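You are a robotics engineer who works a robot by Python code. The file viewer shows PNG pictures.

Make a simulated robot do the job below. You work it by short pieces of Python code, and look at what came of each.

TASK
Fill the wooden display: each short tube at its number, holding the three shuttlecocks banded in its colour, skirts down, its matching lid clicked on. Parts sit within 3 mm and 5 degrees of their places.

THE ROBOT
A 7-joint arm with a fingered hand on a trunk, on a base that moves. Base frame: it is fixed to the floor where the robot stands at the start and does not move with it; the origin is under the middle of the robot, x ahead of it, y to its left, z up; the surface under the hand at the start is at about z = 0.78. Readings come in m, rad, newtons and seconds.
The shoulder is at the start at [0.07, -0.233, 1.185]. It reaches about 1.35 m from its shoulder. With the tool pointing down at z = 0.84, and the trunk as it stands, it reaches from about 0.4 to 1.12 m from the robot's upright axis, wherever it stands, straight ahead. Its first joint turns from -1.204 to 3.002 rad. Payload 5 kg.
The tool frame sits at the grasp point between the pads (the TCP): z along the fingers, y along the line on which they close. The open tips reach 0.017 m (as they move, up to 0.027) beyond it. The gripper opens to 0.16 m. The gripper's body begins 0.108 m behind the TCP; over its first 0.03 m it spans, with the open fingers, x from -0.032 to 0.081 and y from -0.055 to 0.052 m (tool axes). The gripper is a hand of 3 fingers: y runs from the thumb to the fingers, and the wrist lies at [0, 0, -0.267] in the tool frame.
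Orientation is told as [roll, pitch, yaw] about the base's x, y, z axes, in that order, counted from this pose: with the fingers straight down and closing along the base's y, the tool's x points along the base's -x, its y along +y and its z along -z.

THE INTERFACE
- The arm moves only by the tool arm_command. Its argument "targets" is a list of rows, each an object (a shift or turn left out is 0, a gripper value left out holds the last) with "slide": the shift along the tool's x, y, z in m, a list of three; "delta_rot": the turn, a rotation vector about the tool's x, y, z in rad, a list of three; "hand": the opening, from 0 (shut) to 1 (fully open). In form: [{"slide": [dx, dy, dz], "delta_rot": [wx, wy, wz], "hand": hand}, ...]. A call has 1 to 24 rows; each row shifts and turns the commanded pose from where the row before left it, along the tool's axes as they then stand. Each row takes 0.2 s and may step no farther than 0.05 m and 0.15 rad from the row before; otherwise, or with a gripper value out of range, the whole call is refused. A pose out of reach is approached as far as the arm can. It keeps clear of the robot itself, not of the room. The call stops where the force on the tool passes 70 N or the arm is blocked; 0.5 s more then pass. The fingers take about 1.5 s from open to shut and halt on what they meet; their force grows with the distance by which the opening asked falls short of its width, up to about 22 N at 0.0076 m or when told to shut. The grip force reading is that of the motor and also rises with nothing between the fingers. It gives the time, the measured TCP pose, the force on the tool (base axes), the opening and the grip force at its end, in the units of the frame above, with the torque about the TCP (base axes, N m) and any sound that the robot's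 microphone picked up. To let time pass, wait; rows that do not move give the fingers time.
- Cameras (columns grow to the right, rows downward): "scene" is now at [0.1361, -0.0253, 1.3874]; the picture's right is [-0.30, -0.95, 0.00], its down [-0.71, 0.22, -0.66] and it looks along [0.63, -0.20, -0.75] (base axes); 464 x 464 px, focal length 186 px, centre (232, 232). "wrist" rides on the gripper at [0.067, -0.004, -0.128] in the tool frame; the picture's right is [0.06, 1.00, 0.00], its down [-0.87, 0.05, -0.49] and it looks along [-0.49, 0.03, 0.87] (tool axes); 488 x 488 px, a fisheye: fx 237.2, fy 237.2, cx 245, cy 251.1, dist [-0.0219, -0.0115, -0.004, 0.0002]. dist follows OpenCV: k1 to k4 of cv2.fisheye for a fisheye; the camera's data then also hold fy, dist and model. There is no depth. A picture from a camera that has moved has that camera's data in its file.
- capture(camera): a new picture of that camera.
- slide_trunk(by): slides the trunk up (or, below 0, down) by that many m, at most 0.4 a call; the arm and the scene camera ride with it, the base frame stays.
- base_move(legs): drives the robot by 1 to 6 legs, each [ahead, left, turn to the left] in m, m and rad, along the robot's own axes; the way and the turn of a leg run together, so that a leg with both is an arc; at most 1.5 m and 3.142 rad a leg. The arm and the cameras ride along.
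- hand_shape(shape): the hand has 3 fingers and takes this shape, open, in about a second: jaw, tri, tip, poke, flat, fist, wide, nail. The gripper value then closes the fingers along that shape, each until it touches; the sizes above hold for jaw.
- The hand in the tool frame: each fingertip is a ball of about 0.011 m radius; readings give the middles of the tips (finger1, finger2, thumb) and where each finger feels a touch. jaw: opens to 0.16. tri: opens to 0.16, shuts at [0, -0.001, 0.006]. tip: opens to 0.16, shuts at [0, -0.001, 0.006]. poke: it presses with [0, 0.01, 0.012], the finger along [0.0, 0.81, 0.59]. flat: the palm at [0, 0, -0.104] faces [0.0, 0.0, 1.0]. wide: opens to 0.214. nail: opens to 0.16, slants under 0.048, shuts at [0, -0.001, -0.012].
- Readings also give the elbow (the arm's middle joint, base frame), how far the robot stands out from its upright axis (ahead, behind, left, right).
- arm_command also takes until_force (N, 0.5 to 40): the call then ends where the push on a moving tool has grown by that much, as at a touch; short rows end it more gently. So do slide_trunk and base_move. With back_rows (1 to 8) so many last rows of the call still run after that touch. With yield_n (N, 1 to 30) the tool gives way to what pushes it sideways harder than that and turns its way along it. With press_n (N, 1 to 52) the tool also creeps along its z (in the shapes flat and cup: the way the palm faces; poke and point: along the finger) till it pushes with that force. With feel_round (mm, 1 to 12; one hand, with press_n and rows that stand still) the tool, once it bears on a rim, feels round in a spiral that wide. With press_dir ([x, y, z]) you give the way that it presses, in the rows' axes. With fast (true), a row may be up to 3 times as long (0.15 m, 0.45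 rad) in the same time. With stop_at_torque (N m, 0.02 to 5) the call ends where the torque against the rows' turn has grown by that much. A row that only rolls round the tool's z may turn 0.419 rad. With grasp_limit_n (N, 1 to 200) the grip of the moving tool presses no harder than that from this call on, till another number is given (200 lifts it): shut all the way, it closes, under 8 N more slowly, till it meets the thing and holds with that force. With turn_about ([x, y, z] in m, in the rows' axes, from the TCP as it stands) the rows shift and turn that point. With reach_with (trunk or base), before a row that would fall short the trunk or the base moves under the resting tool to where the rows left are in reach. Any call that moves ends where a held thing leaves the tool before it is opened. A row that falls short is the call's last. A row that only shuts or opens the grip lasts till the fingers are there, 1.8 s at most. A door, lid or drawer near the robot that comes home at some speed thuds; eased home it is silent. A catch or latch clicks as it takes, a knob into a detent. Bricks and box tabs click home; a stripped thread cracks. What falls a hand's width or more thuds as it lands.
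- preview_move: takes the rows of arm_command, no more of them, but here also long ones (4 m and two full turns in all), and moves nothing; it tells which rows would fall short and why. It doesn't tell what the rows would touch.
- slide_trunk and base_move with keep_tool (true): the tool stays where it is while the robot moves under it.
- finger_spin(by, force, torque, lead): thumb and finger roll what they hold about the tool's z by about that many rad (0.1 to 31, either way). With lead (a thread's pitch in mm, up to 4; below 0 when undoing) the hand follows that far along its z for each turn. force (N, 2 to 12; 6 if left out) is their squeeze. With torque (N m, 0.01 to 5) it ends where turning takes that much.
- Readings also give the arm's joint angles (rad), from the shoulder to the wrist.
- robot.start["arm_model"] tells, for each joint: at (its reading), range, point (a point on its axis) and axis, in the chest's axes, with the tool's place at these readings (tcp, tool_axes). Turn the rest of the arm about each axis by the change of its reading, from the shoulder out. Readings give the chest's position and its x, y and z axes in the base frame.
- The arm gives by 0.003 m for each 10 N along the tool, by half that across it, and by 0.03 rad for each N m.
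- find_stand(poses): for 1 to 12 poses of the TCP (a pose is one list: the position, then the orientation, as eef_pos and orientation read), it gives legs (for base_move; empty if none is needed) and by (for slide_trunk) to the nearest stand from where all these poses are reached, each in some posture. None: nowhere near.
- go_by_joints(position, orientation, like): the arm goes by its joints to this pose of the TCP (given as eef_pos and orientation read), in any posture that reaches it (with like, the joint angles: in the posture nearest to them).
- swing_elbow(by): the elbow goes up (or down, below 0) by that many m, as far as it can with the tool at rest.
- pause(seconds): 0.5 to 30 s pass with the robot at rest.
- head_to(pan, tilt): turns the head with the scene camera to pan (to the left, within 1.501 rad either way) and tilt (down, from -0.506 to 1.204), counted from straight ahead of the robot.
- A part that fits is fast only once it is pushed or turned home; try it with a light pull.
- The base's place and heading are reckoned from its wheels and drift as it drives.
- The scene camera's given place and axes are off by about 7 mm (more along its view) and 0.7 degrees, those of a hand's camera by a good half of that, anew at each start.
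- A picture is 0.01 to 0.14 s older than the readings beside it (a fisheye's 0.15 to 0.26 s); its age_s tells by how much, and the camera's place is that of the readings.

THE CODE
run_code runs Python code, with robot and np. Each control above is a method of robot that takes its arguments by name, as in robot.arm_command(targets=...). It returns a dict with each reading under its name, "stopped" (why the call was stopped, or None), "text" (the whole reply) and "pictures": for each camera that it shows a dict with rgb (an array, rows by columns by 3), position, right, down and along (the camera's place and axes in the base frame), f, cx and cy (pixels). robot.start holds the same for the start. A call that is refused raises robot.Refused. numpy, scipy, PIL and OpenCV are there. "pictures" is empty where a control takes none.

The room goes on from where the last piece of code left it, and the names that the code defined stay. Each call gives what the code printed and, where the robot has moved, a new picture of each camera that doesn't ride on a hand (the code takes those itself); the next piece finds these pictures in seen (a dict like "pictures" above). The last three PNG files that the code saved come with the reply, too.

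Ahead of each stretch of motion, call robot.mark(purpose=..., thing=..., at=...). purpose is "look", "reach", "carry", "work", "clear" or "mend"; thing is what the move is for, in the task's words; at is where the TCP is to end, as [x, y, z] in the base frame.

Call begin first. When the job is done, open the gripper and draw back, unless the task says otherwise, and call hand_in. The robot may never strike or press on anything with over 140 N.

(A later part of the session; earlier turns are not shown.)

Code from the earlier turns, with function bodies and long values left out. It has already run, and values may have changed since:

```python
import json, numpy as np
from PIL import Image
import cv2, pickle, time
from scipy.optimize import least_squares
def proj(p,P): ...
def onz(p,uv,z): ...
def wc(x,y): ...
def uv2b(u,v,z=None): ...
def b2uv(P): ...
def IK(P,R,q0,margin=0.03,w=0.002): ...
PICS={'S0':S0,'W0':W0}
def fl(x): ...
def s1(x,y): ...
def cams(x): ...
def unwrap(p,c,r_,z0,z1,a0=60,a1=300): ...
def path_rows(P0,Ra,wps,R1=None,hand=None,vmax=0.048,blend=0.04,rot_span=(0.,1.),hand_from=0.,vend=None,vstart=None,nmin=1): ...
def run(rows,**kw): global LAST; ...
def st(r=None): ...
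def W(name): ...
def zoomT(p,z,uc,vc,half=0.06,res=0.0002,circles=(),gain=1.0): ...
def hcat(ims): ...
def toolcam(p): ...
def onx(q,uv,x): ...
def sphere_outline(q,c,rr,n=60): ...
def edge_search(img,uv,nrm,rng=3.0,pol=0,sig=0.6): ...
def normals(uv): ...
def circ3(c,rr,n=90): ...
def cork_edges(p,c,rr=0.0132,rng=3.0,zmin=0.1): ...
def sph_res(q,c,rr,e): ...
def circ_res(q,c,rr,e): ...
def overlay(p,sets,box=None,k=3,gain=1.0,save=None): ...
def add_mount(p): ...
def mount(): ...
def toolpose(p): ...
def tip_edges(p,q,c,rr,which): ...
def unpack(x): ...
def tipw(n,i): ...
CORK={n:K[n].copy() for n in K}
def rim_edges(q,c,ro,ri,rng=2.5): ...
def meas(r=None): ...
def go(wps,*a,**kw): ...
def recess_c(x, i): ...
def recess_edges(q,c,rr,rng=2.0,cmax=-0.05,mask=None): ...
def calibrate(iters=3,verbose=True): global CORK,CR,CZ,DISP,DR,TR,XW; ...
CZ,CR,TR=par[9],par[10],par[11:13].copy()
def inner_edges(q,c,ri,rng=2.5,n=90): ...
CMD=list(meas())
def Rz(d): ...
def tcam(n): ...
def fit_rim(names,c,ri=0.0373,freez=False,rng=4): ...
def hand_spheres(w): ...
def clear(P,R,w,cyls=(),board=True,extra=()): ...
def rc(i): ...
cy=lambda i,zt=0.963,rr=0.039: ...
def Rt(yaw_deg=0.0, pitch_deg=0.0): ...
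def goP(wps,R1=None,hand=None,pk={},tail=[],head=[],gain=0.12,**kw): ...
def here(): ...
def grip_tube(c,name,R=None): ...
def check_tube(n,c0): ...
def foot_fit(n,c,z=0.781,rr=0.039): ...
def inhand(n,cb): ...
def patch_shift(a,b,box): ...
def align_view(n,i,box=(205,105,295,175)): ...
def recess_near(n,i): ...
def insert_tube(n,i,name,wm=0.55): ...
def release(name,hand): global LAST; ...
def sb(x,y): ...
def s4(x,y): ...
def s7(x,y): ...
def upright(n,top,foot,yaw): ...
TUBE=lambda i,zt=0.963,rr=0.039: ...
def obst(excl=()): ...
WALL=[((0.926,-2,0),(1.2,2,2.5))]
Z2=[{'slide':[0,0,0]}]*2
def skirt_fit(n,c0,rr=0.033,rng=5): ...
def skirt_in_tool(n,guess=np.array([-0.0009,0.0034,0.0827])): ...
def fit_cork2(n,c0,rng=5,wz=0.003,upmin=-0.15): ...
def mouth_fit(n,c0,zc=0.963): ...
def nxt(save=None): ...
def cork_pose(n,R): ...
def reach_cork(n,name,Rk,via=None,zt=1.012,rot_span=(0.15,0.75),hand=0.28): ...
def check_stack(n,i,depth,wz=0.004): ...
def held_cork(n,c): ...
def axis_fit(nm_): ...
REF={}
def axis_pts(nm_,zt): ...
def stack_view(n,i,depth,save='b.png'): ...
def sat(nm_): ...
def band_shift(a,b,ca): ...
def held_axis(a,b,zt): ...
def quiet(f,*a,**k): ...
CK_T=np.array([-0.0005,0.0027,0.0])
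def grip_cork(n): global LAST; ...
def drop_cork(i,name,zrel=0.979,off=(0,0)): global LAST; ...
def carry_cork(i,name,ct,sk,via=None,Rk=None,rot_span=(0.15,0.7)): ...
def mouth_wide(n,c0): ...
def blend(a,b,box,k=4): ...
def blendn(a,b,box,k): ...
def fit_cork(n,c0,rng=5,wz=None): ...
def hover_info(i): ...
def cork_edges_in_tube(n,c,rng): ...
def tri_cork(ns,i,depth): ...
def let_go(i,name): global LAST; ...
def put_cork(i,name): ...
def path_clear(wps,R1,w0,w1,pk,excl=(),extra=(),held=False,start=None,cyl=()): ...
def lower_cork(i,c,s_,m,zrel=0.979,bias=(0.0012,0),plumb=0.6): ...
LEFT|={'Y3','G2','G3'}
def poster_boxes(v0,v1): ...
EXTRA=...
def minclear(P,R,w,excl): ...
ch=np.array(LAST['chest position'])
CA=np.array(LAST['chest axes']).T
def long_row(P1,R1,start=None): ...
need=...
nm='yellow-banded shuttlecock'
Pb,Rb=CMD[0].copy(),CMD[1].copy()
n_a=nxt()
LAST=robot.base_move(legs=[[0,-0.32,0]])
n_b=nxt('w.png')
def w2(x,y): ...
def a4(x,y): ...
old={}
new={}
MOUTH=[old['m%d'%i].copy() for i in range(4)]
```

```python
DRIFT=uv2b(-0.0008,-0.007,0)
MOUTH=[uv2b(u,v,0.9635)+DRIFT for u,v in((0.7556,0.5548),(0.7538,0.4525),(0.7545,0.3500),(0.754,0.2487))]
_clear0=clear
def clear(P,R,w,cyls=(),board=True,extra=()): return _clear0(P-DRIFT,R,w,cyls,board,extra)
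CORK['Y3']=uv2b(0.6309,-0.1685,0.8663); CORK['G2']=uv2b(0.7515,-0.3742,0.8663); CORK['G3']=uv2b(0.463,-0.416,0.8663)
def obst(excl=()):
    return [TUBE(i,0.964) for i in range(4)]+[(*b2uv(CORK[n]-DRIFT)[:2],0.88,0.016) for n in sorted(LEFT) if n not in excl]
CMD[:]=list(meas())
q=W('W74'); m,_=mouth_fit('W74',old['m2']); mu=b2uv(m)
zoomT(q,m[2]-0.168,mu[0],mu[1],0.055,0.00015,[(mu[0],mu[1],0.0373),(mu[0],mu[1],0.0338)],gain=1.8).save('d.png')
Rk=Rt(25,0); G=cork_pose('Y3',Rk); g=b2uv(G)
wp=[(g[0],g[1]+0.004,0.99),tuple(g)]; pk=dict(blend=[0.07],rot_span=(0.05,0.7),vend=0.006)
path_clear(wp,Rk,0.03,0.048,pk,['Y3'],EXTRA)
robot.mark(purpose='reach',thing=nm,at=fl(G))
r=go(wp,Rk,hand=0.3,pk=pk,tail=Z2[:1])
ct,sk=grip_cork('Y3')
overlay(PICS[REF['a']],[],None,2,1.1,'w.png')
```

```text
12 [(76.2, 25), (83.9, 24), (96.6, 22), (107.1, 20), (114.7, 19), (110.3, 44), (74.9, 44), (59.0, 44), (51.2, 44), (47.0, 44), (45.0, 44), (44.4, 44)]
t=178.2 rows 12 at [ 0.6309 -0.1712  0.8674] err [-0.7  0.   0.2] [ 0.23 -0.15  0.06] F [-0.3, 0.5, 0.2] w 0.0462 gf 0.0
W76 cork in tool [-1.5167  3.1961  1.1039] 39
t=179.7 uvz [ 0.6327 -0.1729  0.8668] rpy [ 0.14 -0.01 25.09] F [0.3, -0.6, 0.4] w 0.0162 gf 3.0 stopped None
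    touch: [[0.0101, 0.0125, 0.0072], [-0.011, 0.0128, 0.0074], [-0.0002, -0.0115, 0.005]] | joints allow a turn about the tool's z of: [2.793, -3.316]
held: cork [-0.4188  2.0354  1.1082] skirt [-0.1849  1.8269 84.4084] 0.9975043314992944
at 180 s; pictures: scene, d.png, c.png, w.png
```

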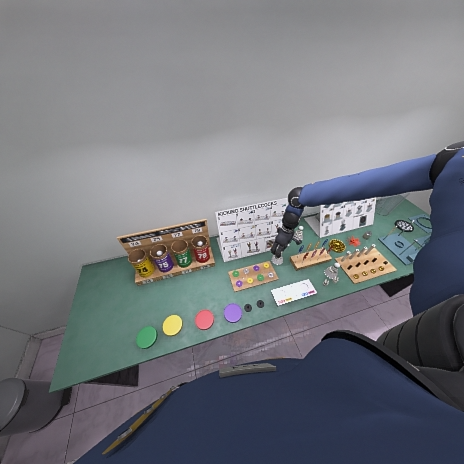

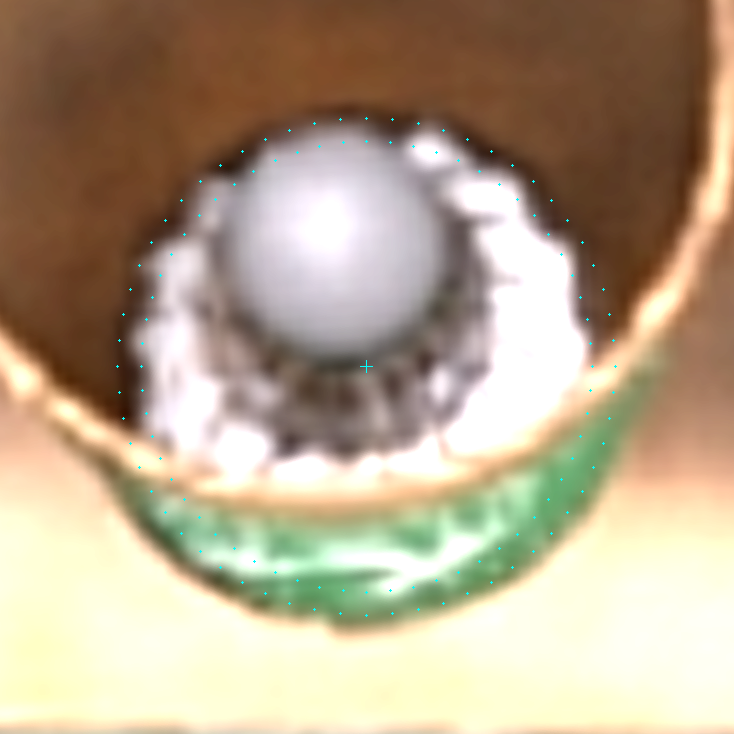

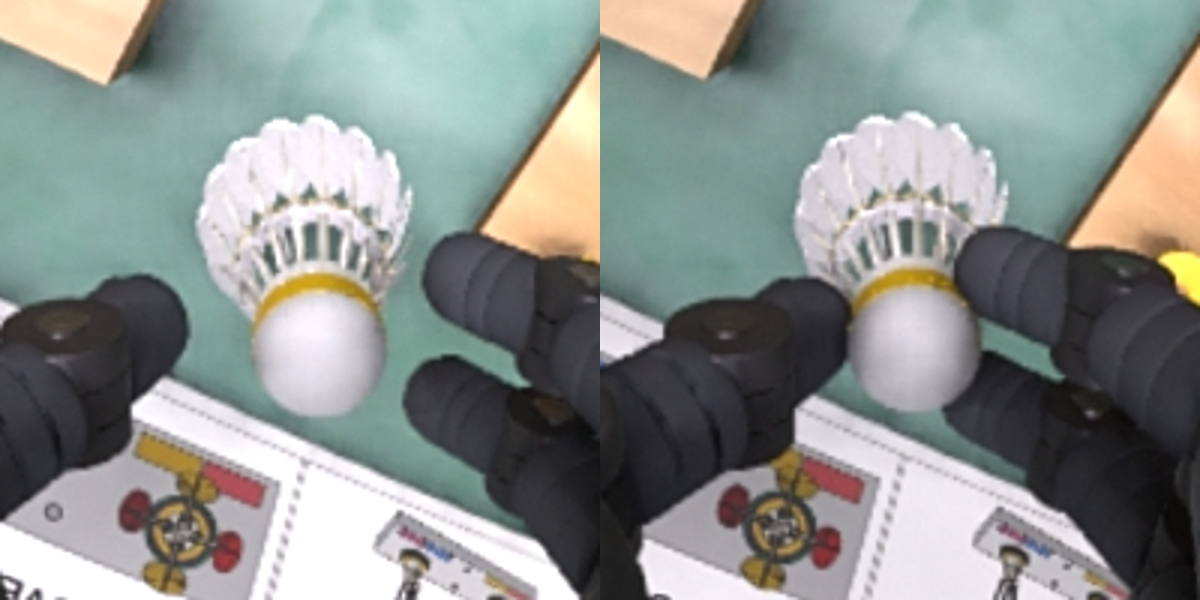

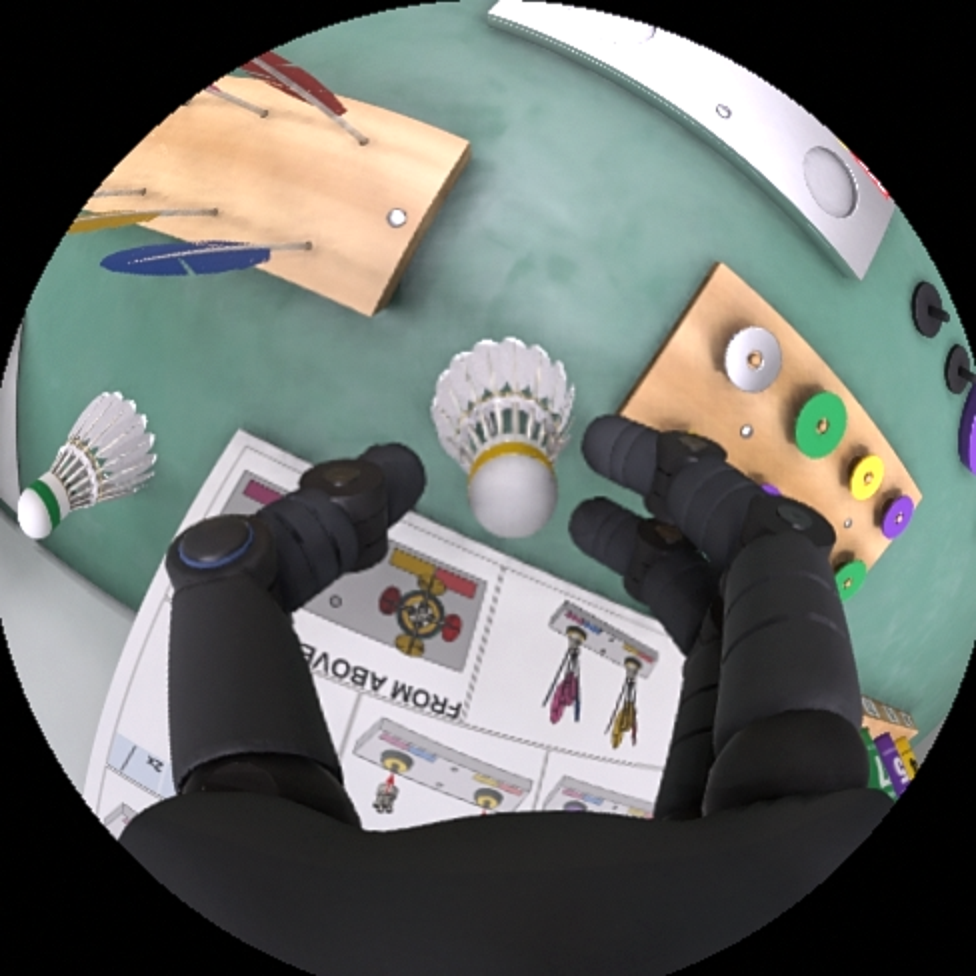

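```python
carry_cork(0,nm,ct,sk)
a=nxt(); sc_,mm=mouth_wide(a,MOUTH[0]+uv2b(0.004,0,0)); print('mouth',b2uv(mm),sc_,'model',b2uv(MOUTH[0])); MOUTH[0]=np.r_[mm[:2],0.9635]
a,c,s_,m=hover_info(0); Image.open('a.png').save('d.png')
b=lower_cork(0,c,s_,m,bias=(0.002,-0.0005)); n=let_go(0,nm)
```

```text
t=185.7 rows 23 at [0.7563 0.5429 1.0651] err [ 1.8 -3.   3.1] [ 0.19 -0.3  -0.07] F [0.1, 0.5, -0.5] w 0.0166 gf 2.9
    mean force: [-0.03, 0.13, -0.72] | touch: [[0.0093, 0.0129, 0.0066], [-0.0099, 0.0133, 0.0064], [0.0006, -0.0111, 0.0044]]
mouth [0.7566 0.548  0.9656] 40 model [0.7548 0.5478 0.9635]
W79 cork-mouth [ 0.5512 -2.5277] skirt-mouth [-0.1914 -4.5065] cc 1.00 mouth [0.7567 0.5481 0.9652] 72
shift [1.5974 2.4236 0.    ]
t=187.9 rows 9 at [0.7567 0.5461 0.9794] err [ 0.5 -2.   0.4] [ 0.01  0.13 -0.01] F [-0.3, 0.8, -0.5] w 0.0166 gf 2.2
    touch: [[0.0102, 0.013, 0.007], [-0.0101, 0.0133, 0.0063], [0.0002, -0.0109, 0.0048]]
W80 rim moved by [-0.7 -0.9] 46
t=189.0 uvz [0.757  0.5459 0.9794] rpy [ 0.81 -0.24 -0.04] F [1.7, 0.0, -0.2] w 0.0299 gf 0.0 stopped None
    mean force: [0.18, 0.01, 0.14] | joints allow a turn about the tool's z of: [1.745, -4.712]
W82
top cork off (u,v) mm at depth 0.0163 [-2.8  1. ] 31 res 0.19
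at 189 s; pictures: scene, d.png, a.png, b.png
```

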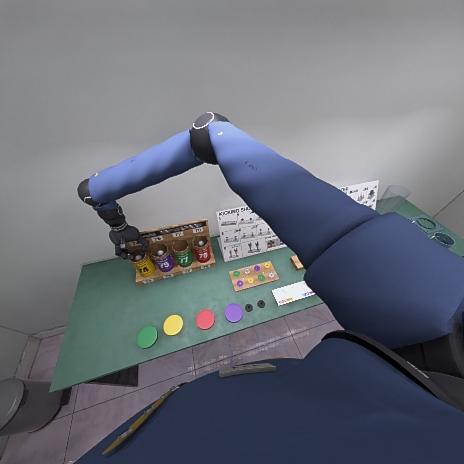

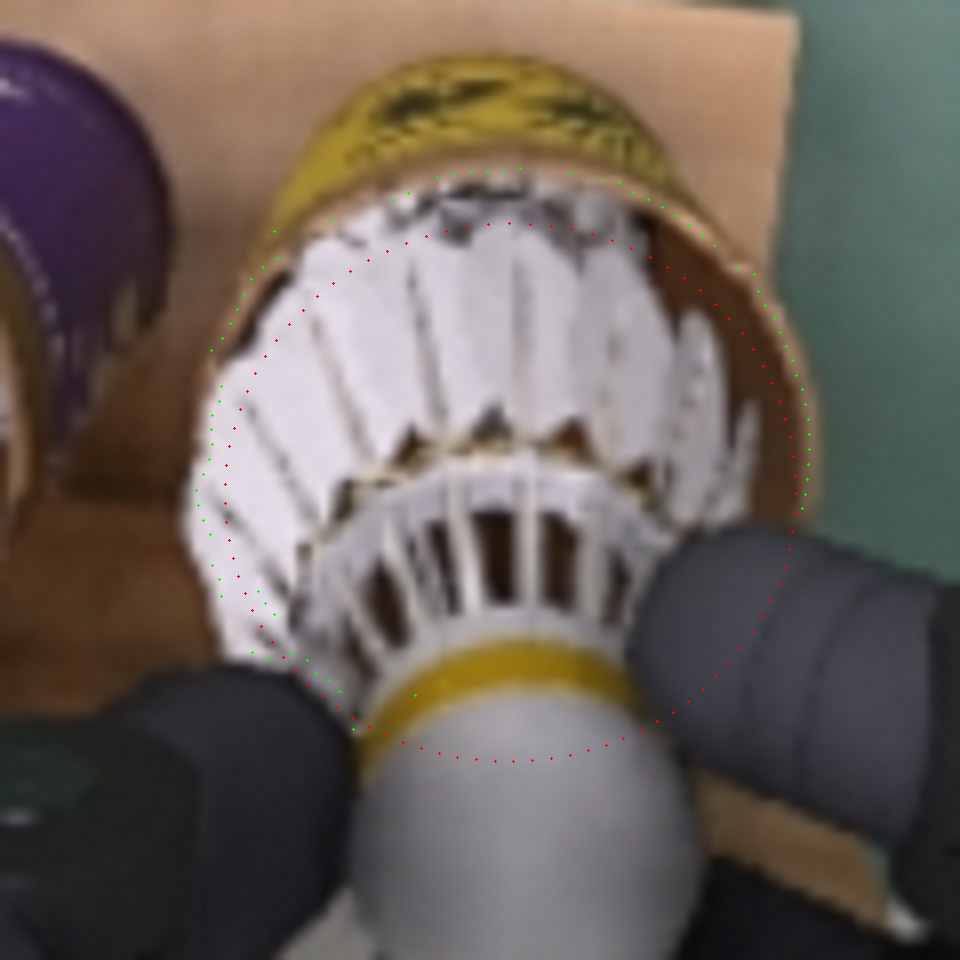

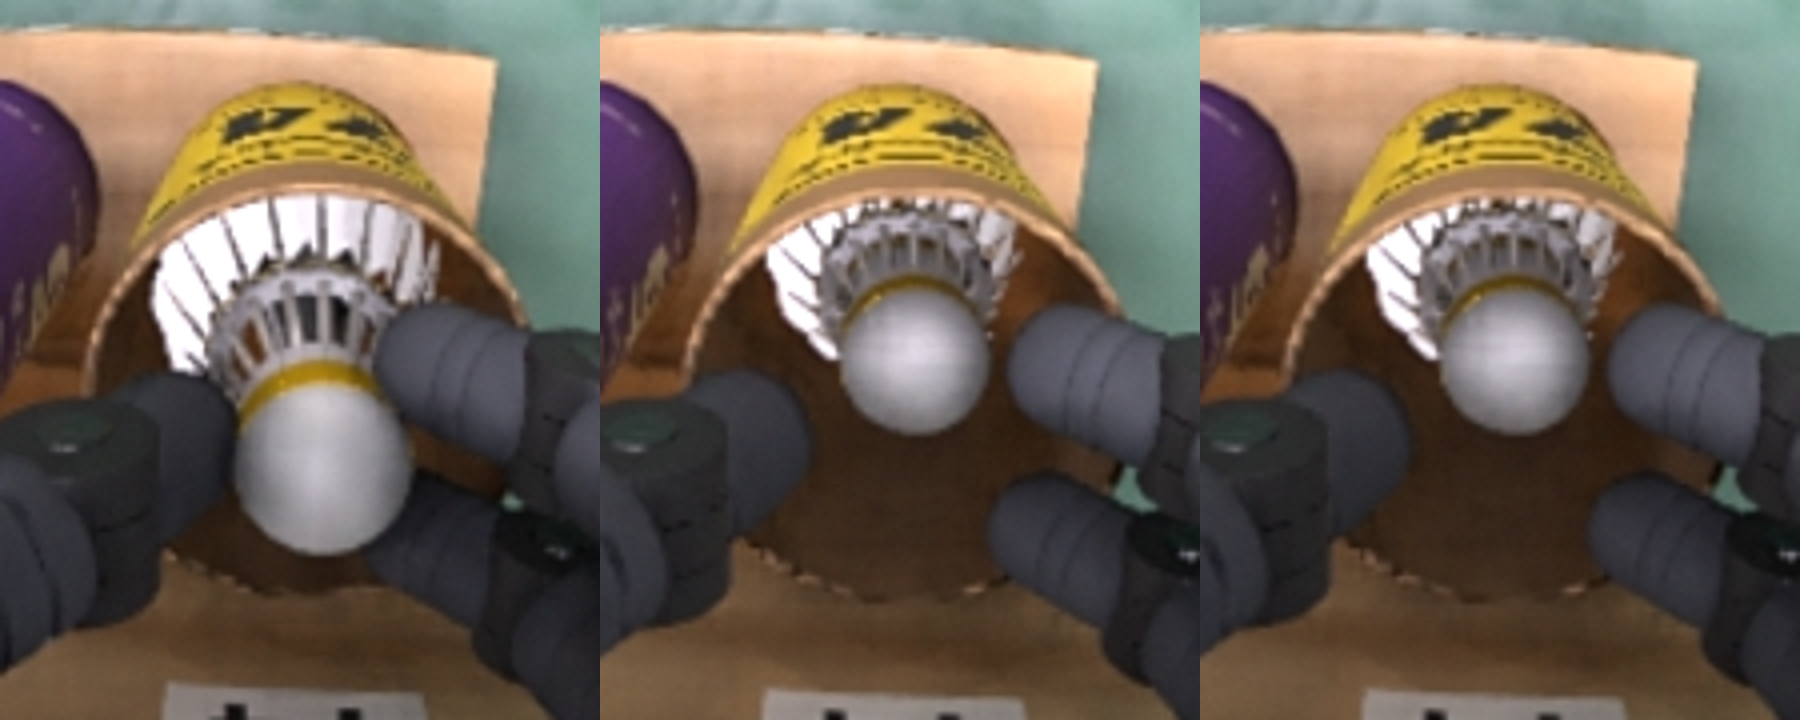

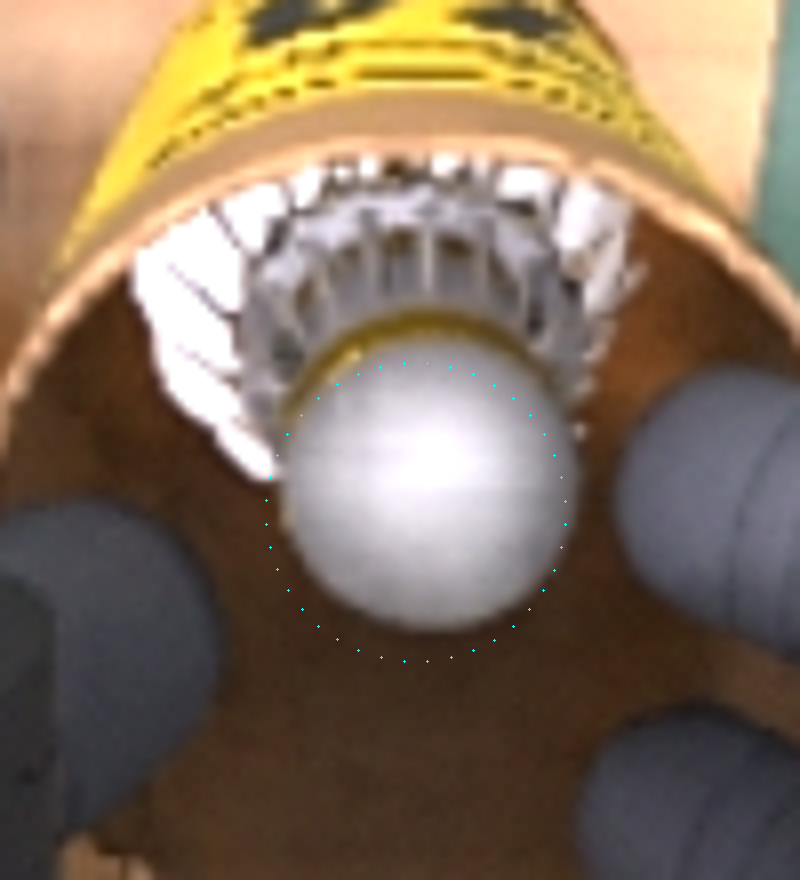

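```python
TRI=np.array([0,0.0054,0.0234])
def top_cork(n,i,depth=0.0152):
    sc_,m=mouth_wide(n,MOUTH[i]); x=np.array([0,0,-depth])
    for it in range(4):
        e=cork_edges_in_tube(n,m+x,7 if it<2 else 2.5)
        s_=least_squares(lambda y:sph_res(W(n),m+np.r_[y,-depth],CR,e),x[:2],loss='soft_l1',f_scale=0.3); x[:2]=s_.x
    print(n,'top cork off (u,v) mm',np.round(b2uv(x)[:2]*1000,1),len(e),'res %.2f'%np.median(np.abs(s_.fun)),'mouth',b2uv(m)); return m,x
def seat_stack(i,name,n,over=0.0008,force=4):
    global LAST
    m,x=top_cork(n,i); P,R=toolpose(PICS[n]); Rk=Rt(0,0)
    T=CMD[0]+(m+x-Rk@TRI-P)
    robot.mark(purpose='mend',thing=name,at=fl(T))
    goP([T+[0,0,0.005],T+[0,0,0.001]],Rk,hand=0.0,pk=dict(vmax=0.02,vstart=0.003,vend=0.002,blend=0.002,nmin=3),grasp_limit_n=2.5,gain=0)
    d=-np.r_[x[:2],0]; d*=1+over/np.linalg.norm(d); dt=CMD[1].T@d
    rows=[{'slide':[0,0,0]}]*2+[{'slide':fl(dt/3)}]*3+[{'slide':[0,0,0]}]*4
    LAST=robot.arm_command(targets=rows,press_n=force); st(); a=nxt()
    Pm,Rm=meas(); CMD[0]=np.r_[(CMD[0]+d)[:2],Pm[2]]; return a
a=seat_stack(0,'yellow-banded shuttlecocks',n)
overlay(PICS[a],[],(160,130,340,330),5,1.4,'a.png')
```

```text
W82 top cork off (u,v) mm [-3.4  1. ] 38 res 0.19 mouth [0.7555 0.5476 0.9657]
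t=190.3 rows 4 at [0.7522 0.5433 0.9755] err [ 0.9 -1.9  0.9] [ 0.32 -0.11 -0.01] F [-0.1, -0.2, 0.8] w 0.0032 gf 0.1
t=192.2 uvz [0.7561 0.5418 0.9704] rpy [ 0.43  0.02 -0.01] F [-0.5, 0.4, 5.3] w 0.0001 gf 2.7 stopped None
    mean force: [-0.66, 0.3, 3.43] | touch: [[0.0087, 0.0036, 0.0163], [-0.0088, 0.0011, 0.0134], -] | joints allow a turn about the tool's z of: [1.745, -4.712]
at 192 s; pictures: scene, a.png
```

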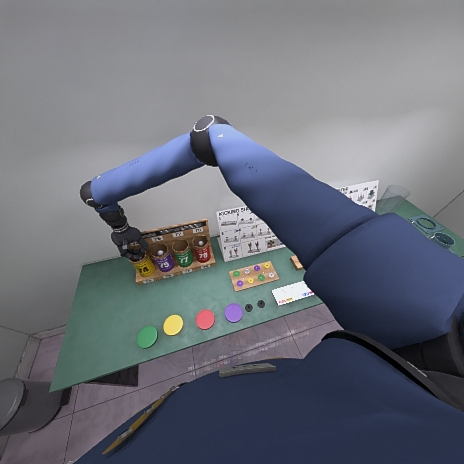

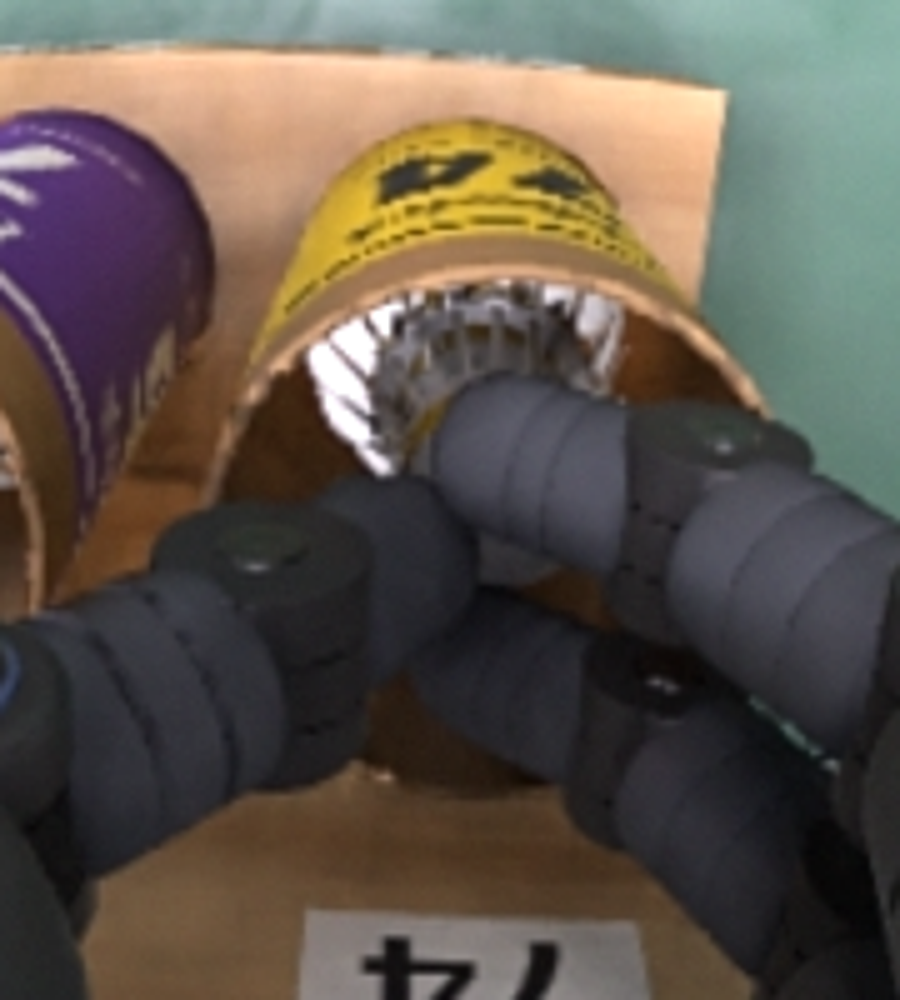

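```python
print(LAST['fingertips'])
def lift_look(i,name,z=1.0):
    robot.mark(purpose='clear',thing=name,at=fl(np.r_[CMD[0][:2],z]))
    goP([np.r_[CMD[0][:2],z]],CMD[1],hand=0.28,pk=dict(vmax=0.012,vstart=0.004,vend=0.008,hand_from=0.3),tail=Z2[:1])
    time.sleep(0.6); n=nxt(); m,x=top_cork(n,i)
    overlay(PICS[n],[(sphere_outline(W(n),m-[0,0,0.0152],CR+0.0002,40),(0,255,255))],(185,140,315,280),7,1.4,'a.png'); return n
n=lift_look(0,'yellow-banded shuttlecocks')
```

```text
[[0.014, 0.006, 0.0053], [-0.0149, 0.0054, 0.0064], [-0.0009, -0.0086, 0.0042]]
t=193.6 rows 5 at [0.7576 0.541  0.9994] err [ 2.  -3.1 -0.6] [-0.04  0.09 -0.  ] F [0.2, 0.0, 0.4] w 0.0442 gf 0.1
W84 top cork off (u,v) mm [-1.8  1.1] 37 res 0.20 mouth [0.7566 0.5483 0.9666]
at 194 s; pictures: scene, a.png
```

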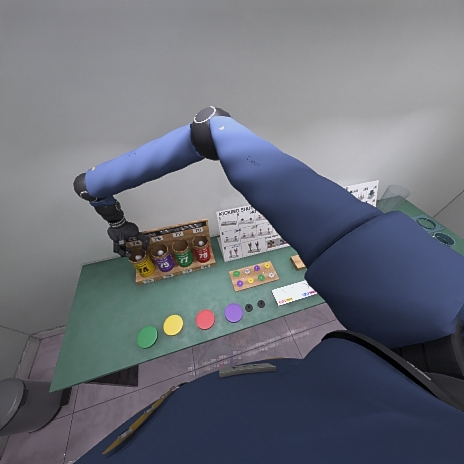

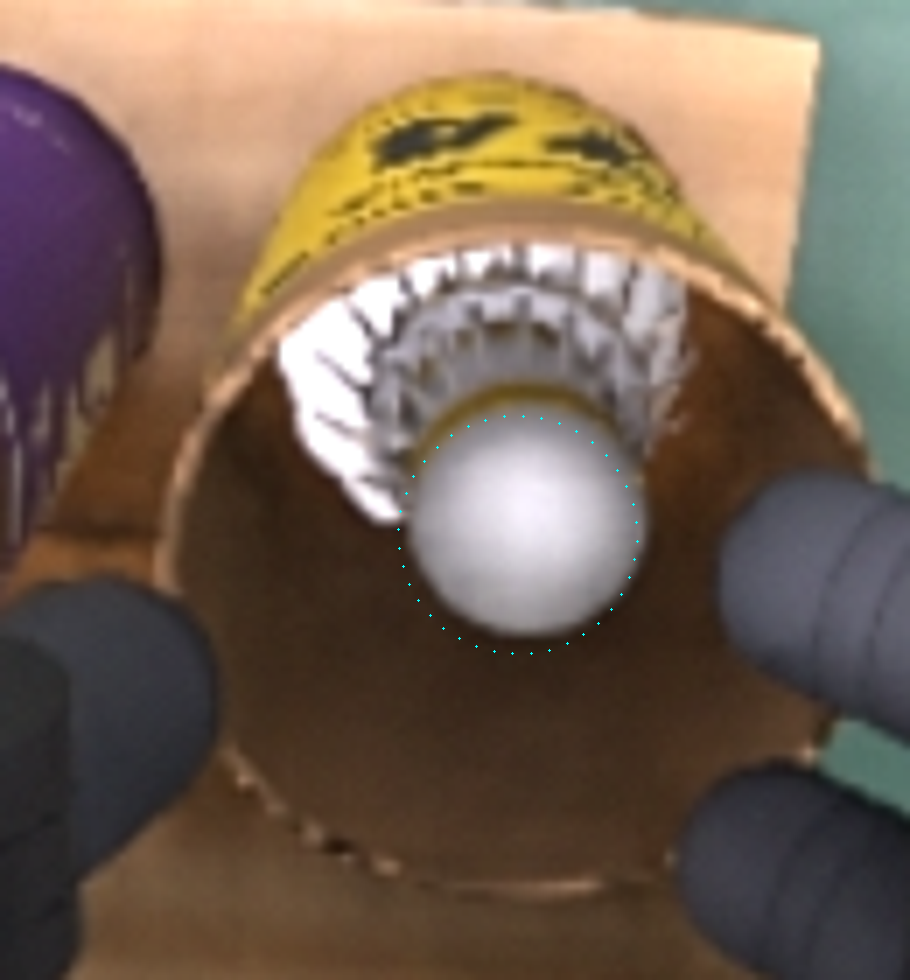

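```python
print(TRI,CK_T,CR,WALL,EXTRA,LEFT)
n=nxt(); Image.fromarray(PICS[n]['rgb']).resize((976,976),Image.LANCZOS).save('a.png')
r=robot.capture(camera='scene'); Image.fromarray(r['pictures']['scene']['rgb']).resize((928,928),Image.LANCZOS).save('b.png')
print(n,here())
```

```text
[0.     0.0054 0.0234] [-0.0005  0.0027  0.    ] 0.013419272984015799 [((0.926, -2, 0), (1.2, 2, 2.5))] [((np.float64(0.7023802281368821), -0.292, np.float64(0.781)), (0.92, 0.14, np.float64(0.7959444444444445))), ((np.float64(0.7104490916772285), -0.292, np.float64(0.7959444444444445)), (0.92, 0.14, np.float64(0.8108888888888889))), ((np.float64(0.7185179552175749), -0.292, np.float64(0.8108888888888889)), (0.92, 0.14, np.float64(0.8258333333333334))), ((np.float64(0.7265868187579214), -0.292, np.float64(0.8258333333333334)), (0.92, 0.14, np.float64(0.8407777777777778))), ((np.float64(0.7346556822982678), -0.292, np.float64(0.8407777777777778)), (0.92, 0.14, np.float64(0.8557222222222223))), ((np.float64(0.7427245458386142), -0.292, np.float64(0.8557222222222223)), (0.92, 0.14, np.float64(0.8706666666666667))), ((np.float64(0.7507934093789607), -0.292, np.float64(0.8706666666666667)), (0.92, 0.14, np.float64(0.8856111111111111))), ((np.float64(0.7588622729193071), -0.292, np.float64(0.8856111111111111)), (0.92, 0.14, np.float64(0.9005555555555556))), ((np.float64(0.7669311364596535), -0.292, np.float64(0.9005555555555556)), (0.92, 0.14, np.float64(0.9155))), ((np.float64(0.7749999999999999), -0.292, np.float64(0.9155)), (0.92, 0.14, np.float64(0.9304444444444445))), ((np.float64(0.7830688635403464), -0.292, np.float64(0.9304444444444445)), (0.92, 0.14, np.float64(0.945388888888889))), ((np.float64(0.7911377270806929), -0.292, np.float64(0.945388888888889)), (0.92, 0.14, np.float64(0.9603333333333334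))), ((np.float64(0.7992065906210393), -0.292, np.float64(0.9603333333333334)), (0.92, 0.14, np.float64(0.9752777777777778))), ((np.float64(0.8072754541613857), -0.292, np.float64(0.9752777777777778)), (0.92, 0.14, np.float64(0.9902222222222223))), ((np.float64(0.8153443177017321), -0.292, np.float64(0.9902222222222223)), (0.92, 0.14, np.float64(1.0051666666666668))), ((np.float64(0.8234131812420785), -0.292, np.float64(1.0051666666666668)), (0.92, 0.14, np.float64(1.0201111111111112))), ((np.float64(0.8314820447824249), -0.292, np.float64(1.0201111111111112)), (0.92, 0.14, np.float64(1.0350555555555556))), ((np.float64(0.8395509083227715), -0.292, np.float64(1.0350555555555556)), (0.92, 0.14, np.float64(1.05))), ((np.float64(0.7023802281368821), -0.95, np.float64(0.781)), (0.92, -0.497, np.float64(0.7959444444444445))), ((np.float64(0.7104490916772285), -0.95, np.float64(0.7959444444444445)), (0.92, -0.497, np.float64(0.8108888888888889))), ((np.float64(0.7185179552175749), -0.95, np.float64(0.8108888888888889)), (0.92, -0.497, np.float64(0.8258333333333334))), ((np.float64(0.7265868187579214), -0.95, np.float64(0.8258333333333334)), (0.92, -0.497, np.float64(0.8407777777777778))), ((np.float64(0.7346556822982678), -0.95, np.float64(0.8407777777777778)), (0.92, -0.497, np.float64(0.8557222222222223))), ((np.float64(0.7427245458386142), -0.95, np.float64(0.8557222222222223)), (0.92, -0.497, np.float64(0.8706666666666667))), ((np.float64(0.7507934093789607), -0.95, np.float64(0.8706666666666667)), (0.92, -0.497, np.float64(0.8856111111111111))), ((np.float64(0.7588622729193071), -0.95, np.float64(0.8856111111111111)), (0.92, -0.497, np.float64(0.9005555555555556))), ((np.float64(0.7669311364596535), -0.95, np.float64(0.9005555555555556)), (0.92, -0.497, np.float64(0.9155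))), ((np.float64(0.7749999999999999), -0.95, np.float64(0.9155)), (0.92, -0.497, np.float64(0.9304444444444445))), ((np.float64(0.7830688635403464), -0.95, np.float64(0.9304444444444445)), (0.92, -0.497, np.float64(0.945388888888889))), ((np.float64(0.7911377270806929), -0.95, np.float64(0.945388888888889)), (0.92, -0.497, np.float64(0.9603333333333334))), ((np.float64(0.7992065906210393), -0.95, np.float64(0.9603333333333334)), (0.92, -0.497, np.float64(0.9752777777777778))), ((np.float64(0.8072754541613857), -0.95, np.float64(0.9752777777777778)), (0.92, -0.497, np.float64(0.9902222222222223))), ((np.float64(0.8153443177017321), -0.95, np.float64(0.9902222222222223)), (0.92, -0.497, np.float64(1.0051666666666668))), ((np.float64(0.8234131812420785), -0.95, np.float64(1.0051666666666668)), (0.92, -0.497, np.float64(1.0201111111111112))), ((np.float64(0.8314820447824249), -0.95, np.float64(1.0201111111111112)), (0.92, -0.497, np.float64(1.0350555555555556))), ((np.float64(0.8395509083227715), -0.95, np.float64(1.0350555555555556)), (0.92, -0.497, np.float64(1.05))), ((0.54, -0.46, 0.78), (0.615, -0.265, 0.925)), ((0.49, -0.8, 0.78), (0.53, -0.53, 0.875))] {'G3', 'G2'}
W85 [0.7558 0.5437 0.9999]
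at 194 s; pictures: a.png, b.png
```

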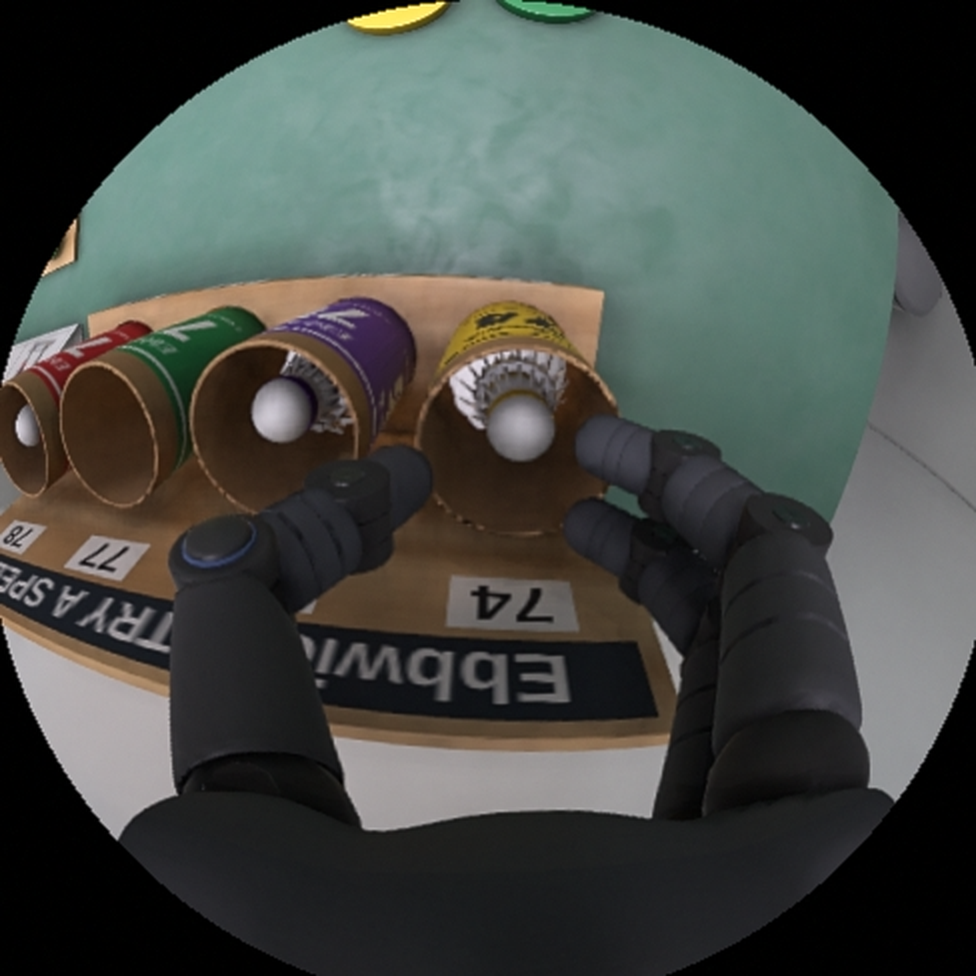

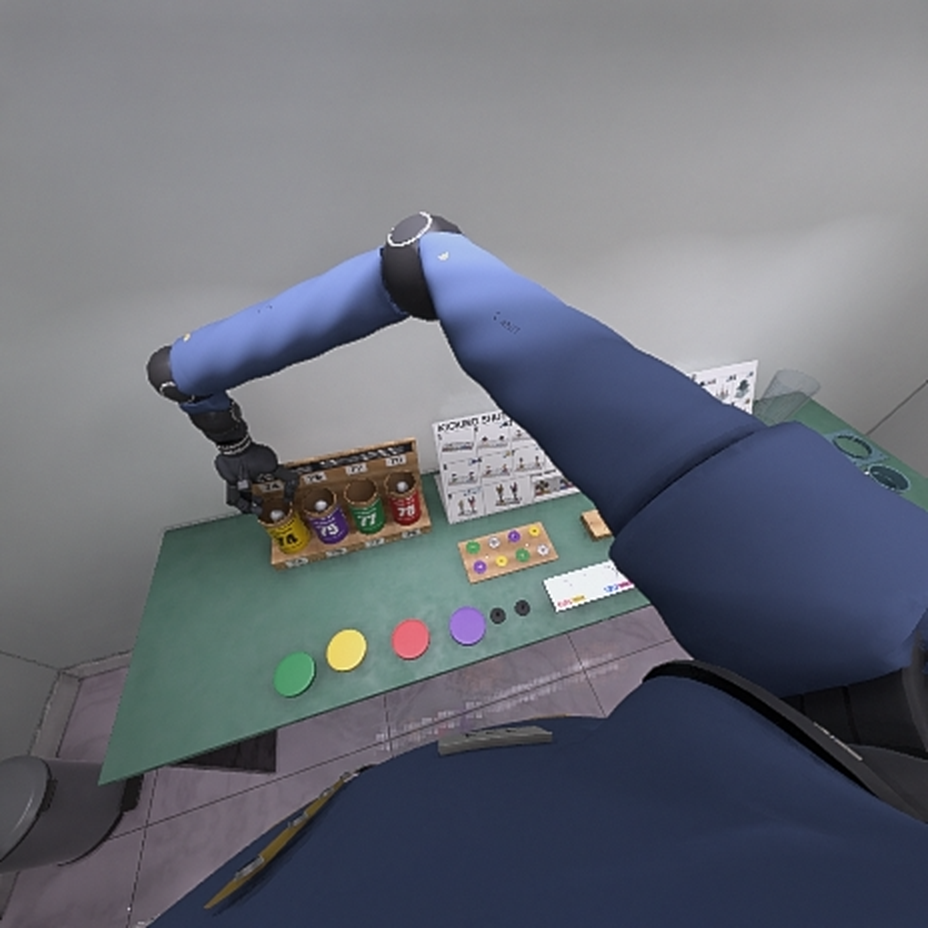

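```python
Rk=Rt(0,0); m=b2uv(MOUTH[1]); print(m)
robot.mark(purpose='mend',thing='purple shuttlecocks',at=fl(uv2b(m[0]-0.003,m[1]-0.0054,0.985)))
r=go([(m[0]-0.003,m[1]-0.0054,1.0),(m[0]-0.003,m[1]-0.0054,0.987)],Rk,hand=0.28,pk=dict(blend=0.012,vmax=0.03,vend=0.006),tail=Z2[:1],gain=0)
time.sleep(0.6); n=nxt(); m_,x=top_cork(n,1)
overlay(PICS[n],[(sphere_outline(W(n),m_+x,CR+0.0002,40),(0,255,255))],(170,120,330,290),6,1.4,'a.png')
```

```text
[0.753  0.4455 0.9635]
t=196.2 rows 7 at [0.7512 0.4384 0.9864] err [ 1.2 -1.7 -0.6] [-0.02  0.11 -0.08] F [0.0, -0.2, -0.3] w 0.0447 gf 0.0
W86 top cork off (u,v) mm [-5.  -0.2] 37 res 0.20 mouth [0.7544 0.4463 0.966 ]
at 196 s; pictures: scene, a.png
```

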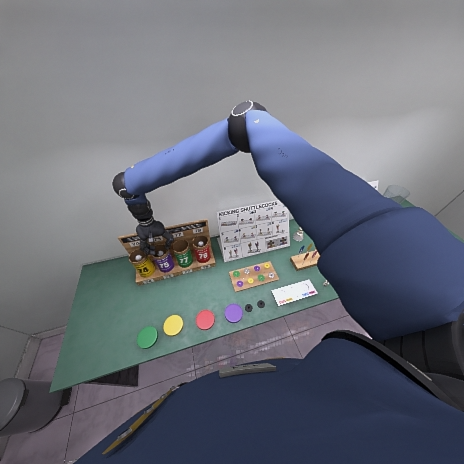

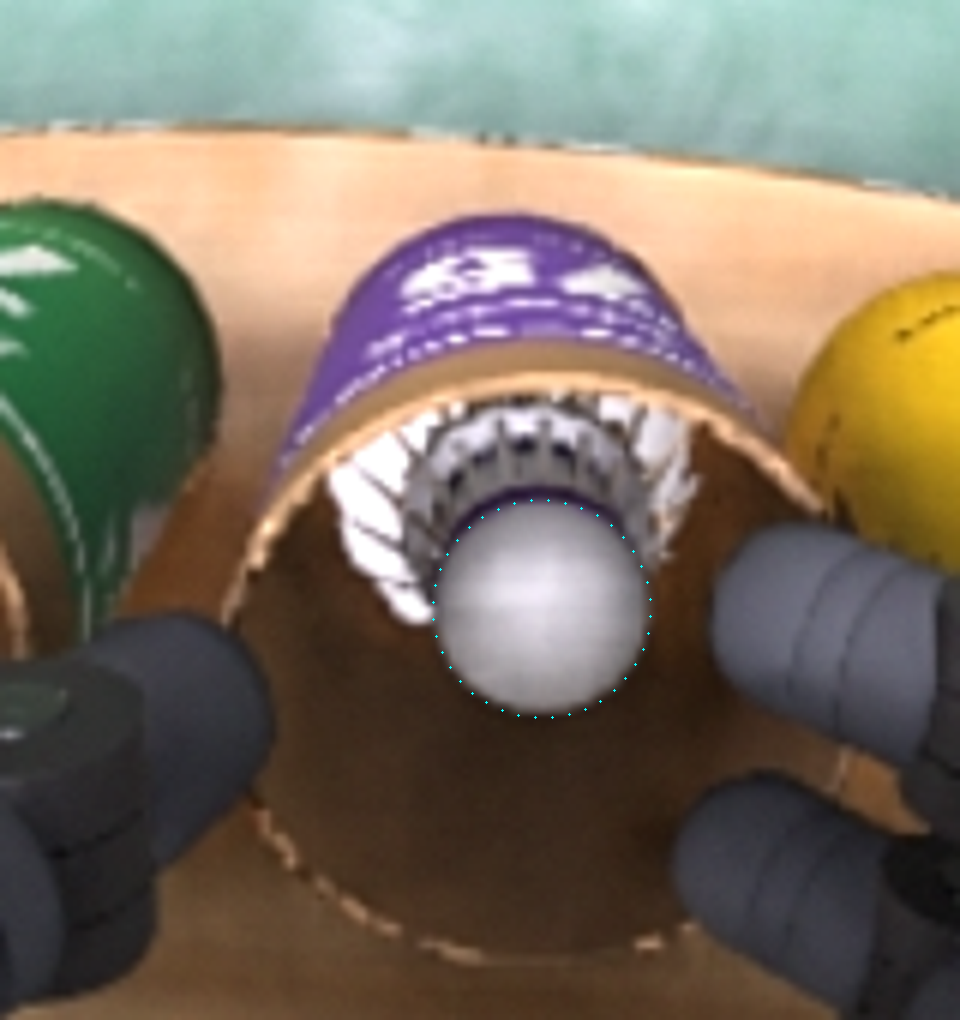

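```python
x=tri_cork(['W85','W86'],1,0.0152)
q=W('W86')
ims=[]
for dz,du in [(0.0152+0.0705,0),(0.0152+0.0705,-0.003)]:
    c=m_+uv2b(du,0,0)-[0,0,dz]
    ims.append(overlay(PICS['W86'],[(proj(q,circ3(c,0.0338)),(255,0,0))],(210,170,300,240),8,1.2))
hcat(ims).save('a.png')
```

```text
top cork vs mouth (u,v,z) mm [ -5.1  -0.1 -15.3] [36, 37] res 0.20
at 196 s; pictures: a.png
```

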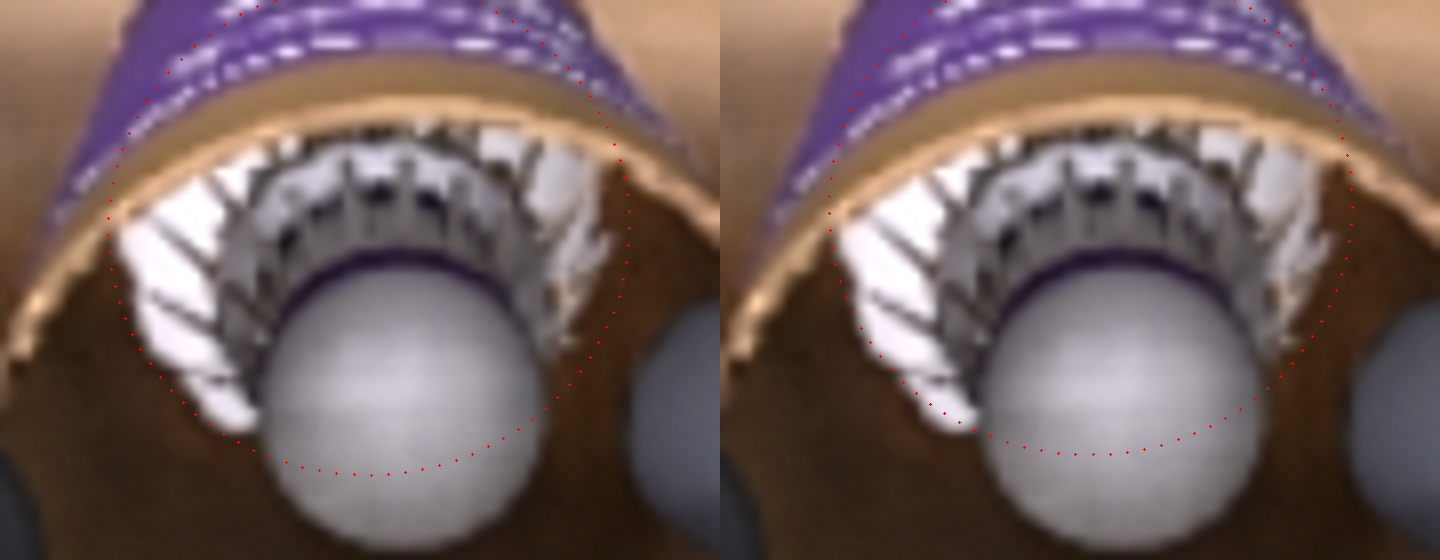

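```python
a=seat_stack(1,'purple shuttlecocks','W86',over=0.002,force=4)
n=lift_look(1,'purple shuttlecocks',z=0.995)
```

```text
W86 top cork off (u,v) mm [-5.  -0.2] 37 res 0.20 mouth [0.7544 0.4463 0.966 ]
t=197.4 rows 4 at [0.7493 0.4415 0.9786] err [ 1.  -0.8  2.8] [-0.1   0.19  0.  ] F [-1.5, -1.2, 4.7] w 0.025 gf 0.1
    touch: [-, -, [-0.0001, -0.0287, 0.0153]]
t=199.4 uvz [0.7559 0.4403 0.9791] rpy [-0.31  0.17 -0.15] F [-2.1, -1.0, 5.3] w 0.0172 gf 2.4 stopped None
    mean force: [-2.46, -1.5, 5.31] | touch: [-, -, [0.0, -0.0289, 0.0165]] | joints allow a turn about the tool's z of: [1.745, -4.712]
t=200.7 rows 3 at [0.7569 0.4406 0.9926] err [ 1.6 -2.1 -2.4] [ 0.01  0.1  -0.13] F [-0.4, 0.4, 0.3] w 0.045 gf 0.0
W88 top cork off (u,v) mm [-4.9 -1.8] 35 res 0.19 mouth [0.7566 0.4466 0.9658]
at 201 s; pictures: scene, a.png
```

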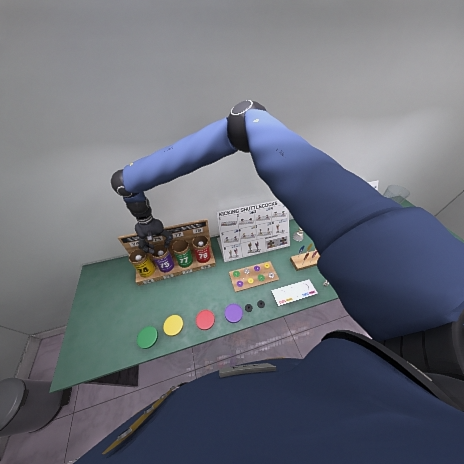

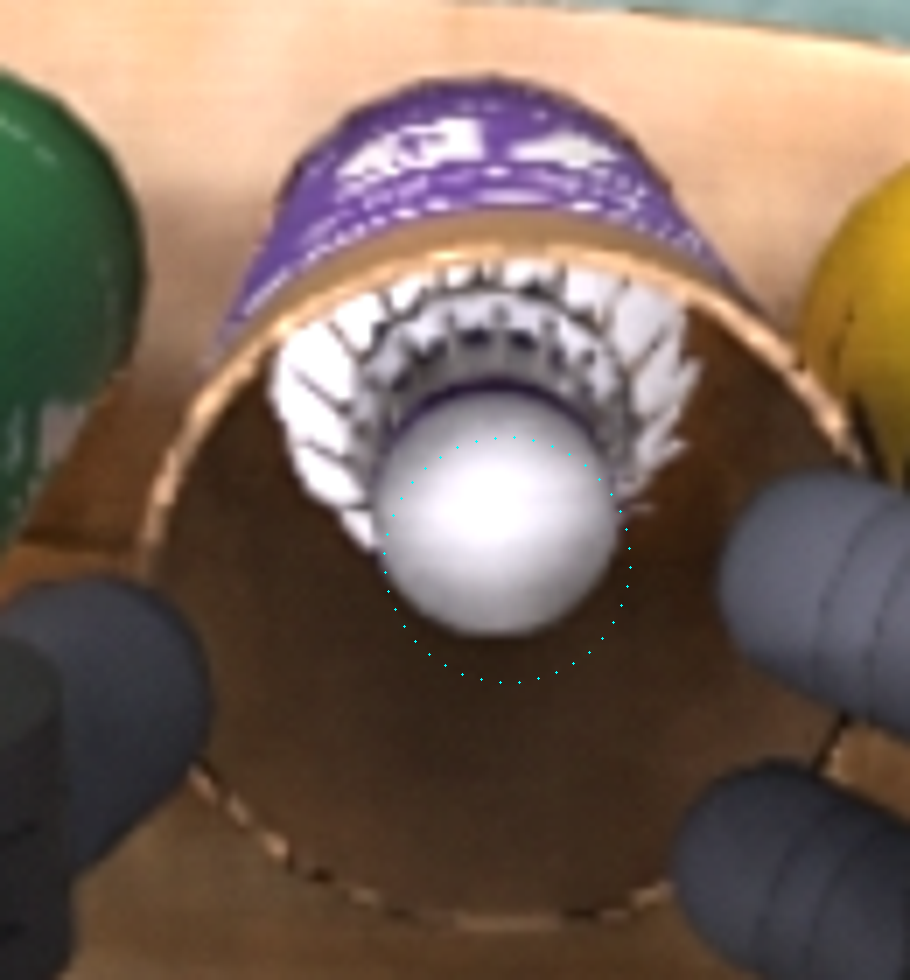

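```python
ims=[]
for nn,i in [('W86',1),('W88',1),('W85',0)]:
    sc,mm=mouth_wide(nn,MOUTH[i]); q=W(nn)
    c=mm-[0,0,0.0153+0.0833]; cc=proj(q,c)
    box=(int(cc[0])-42,int(cc[1])-15,int(cc[0])+42,int(cc[1])+55)
    ims.append(overlay(PICS[nn],[(proj(q,circ3(c,0.0338)),(255,0,0)),(proj(q,circ3(c+uv2b(-0.003,0,0),0.0338)),(0,255,255))],box,7,1.1))
hcat(ims).save('a.png')
```

```text
at 201 s; pictures: a.png
```

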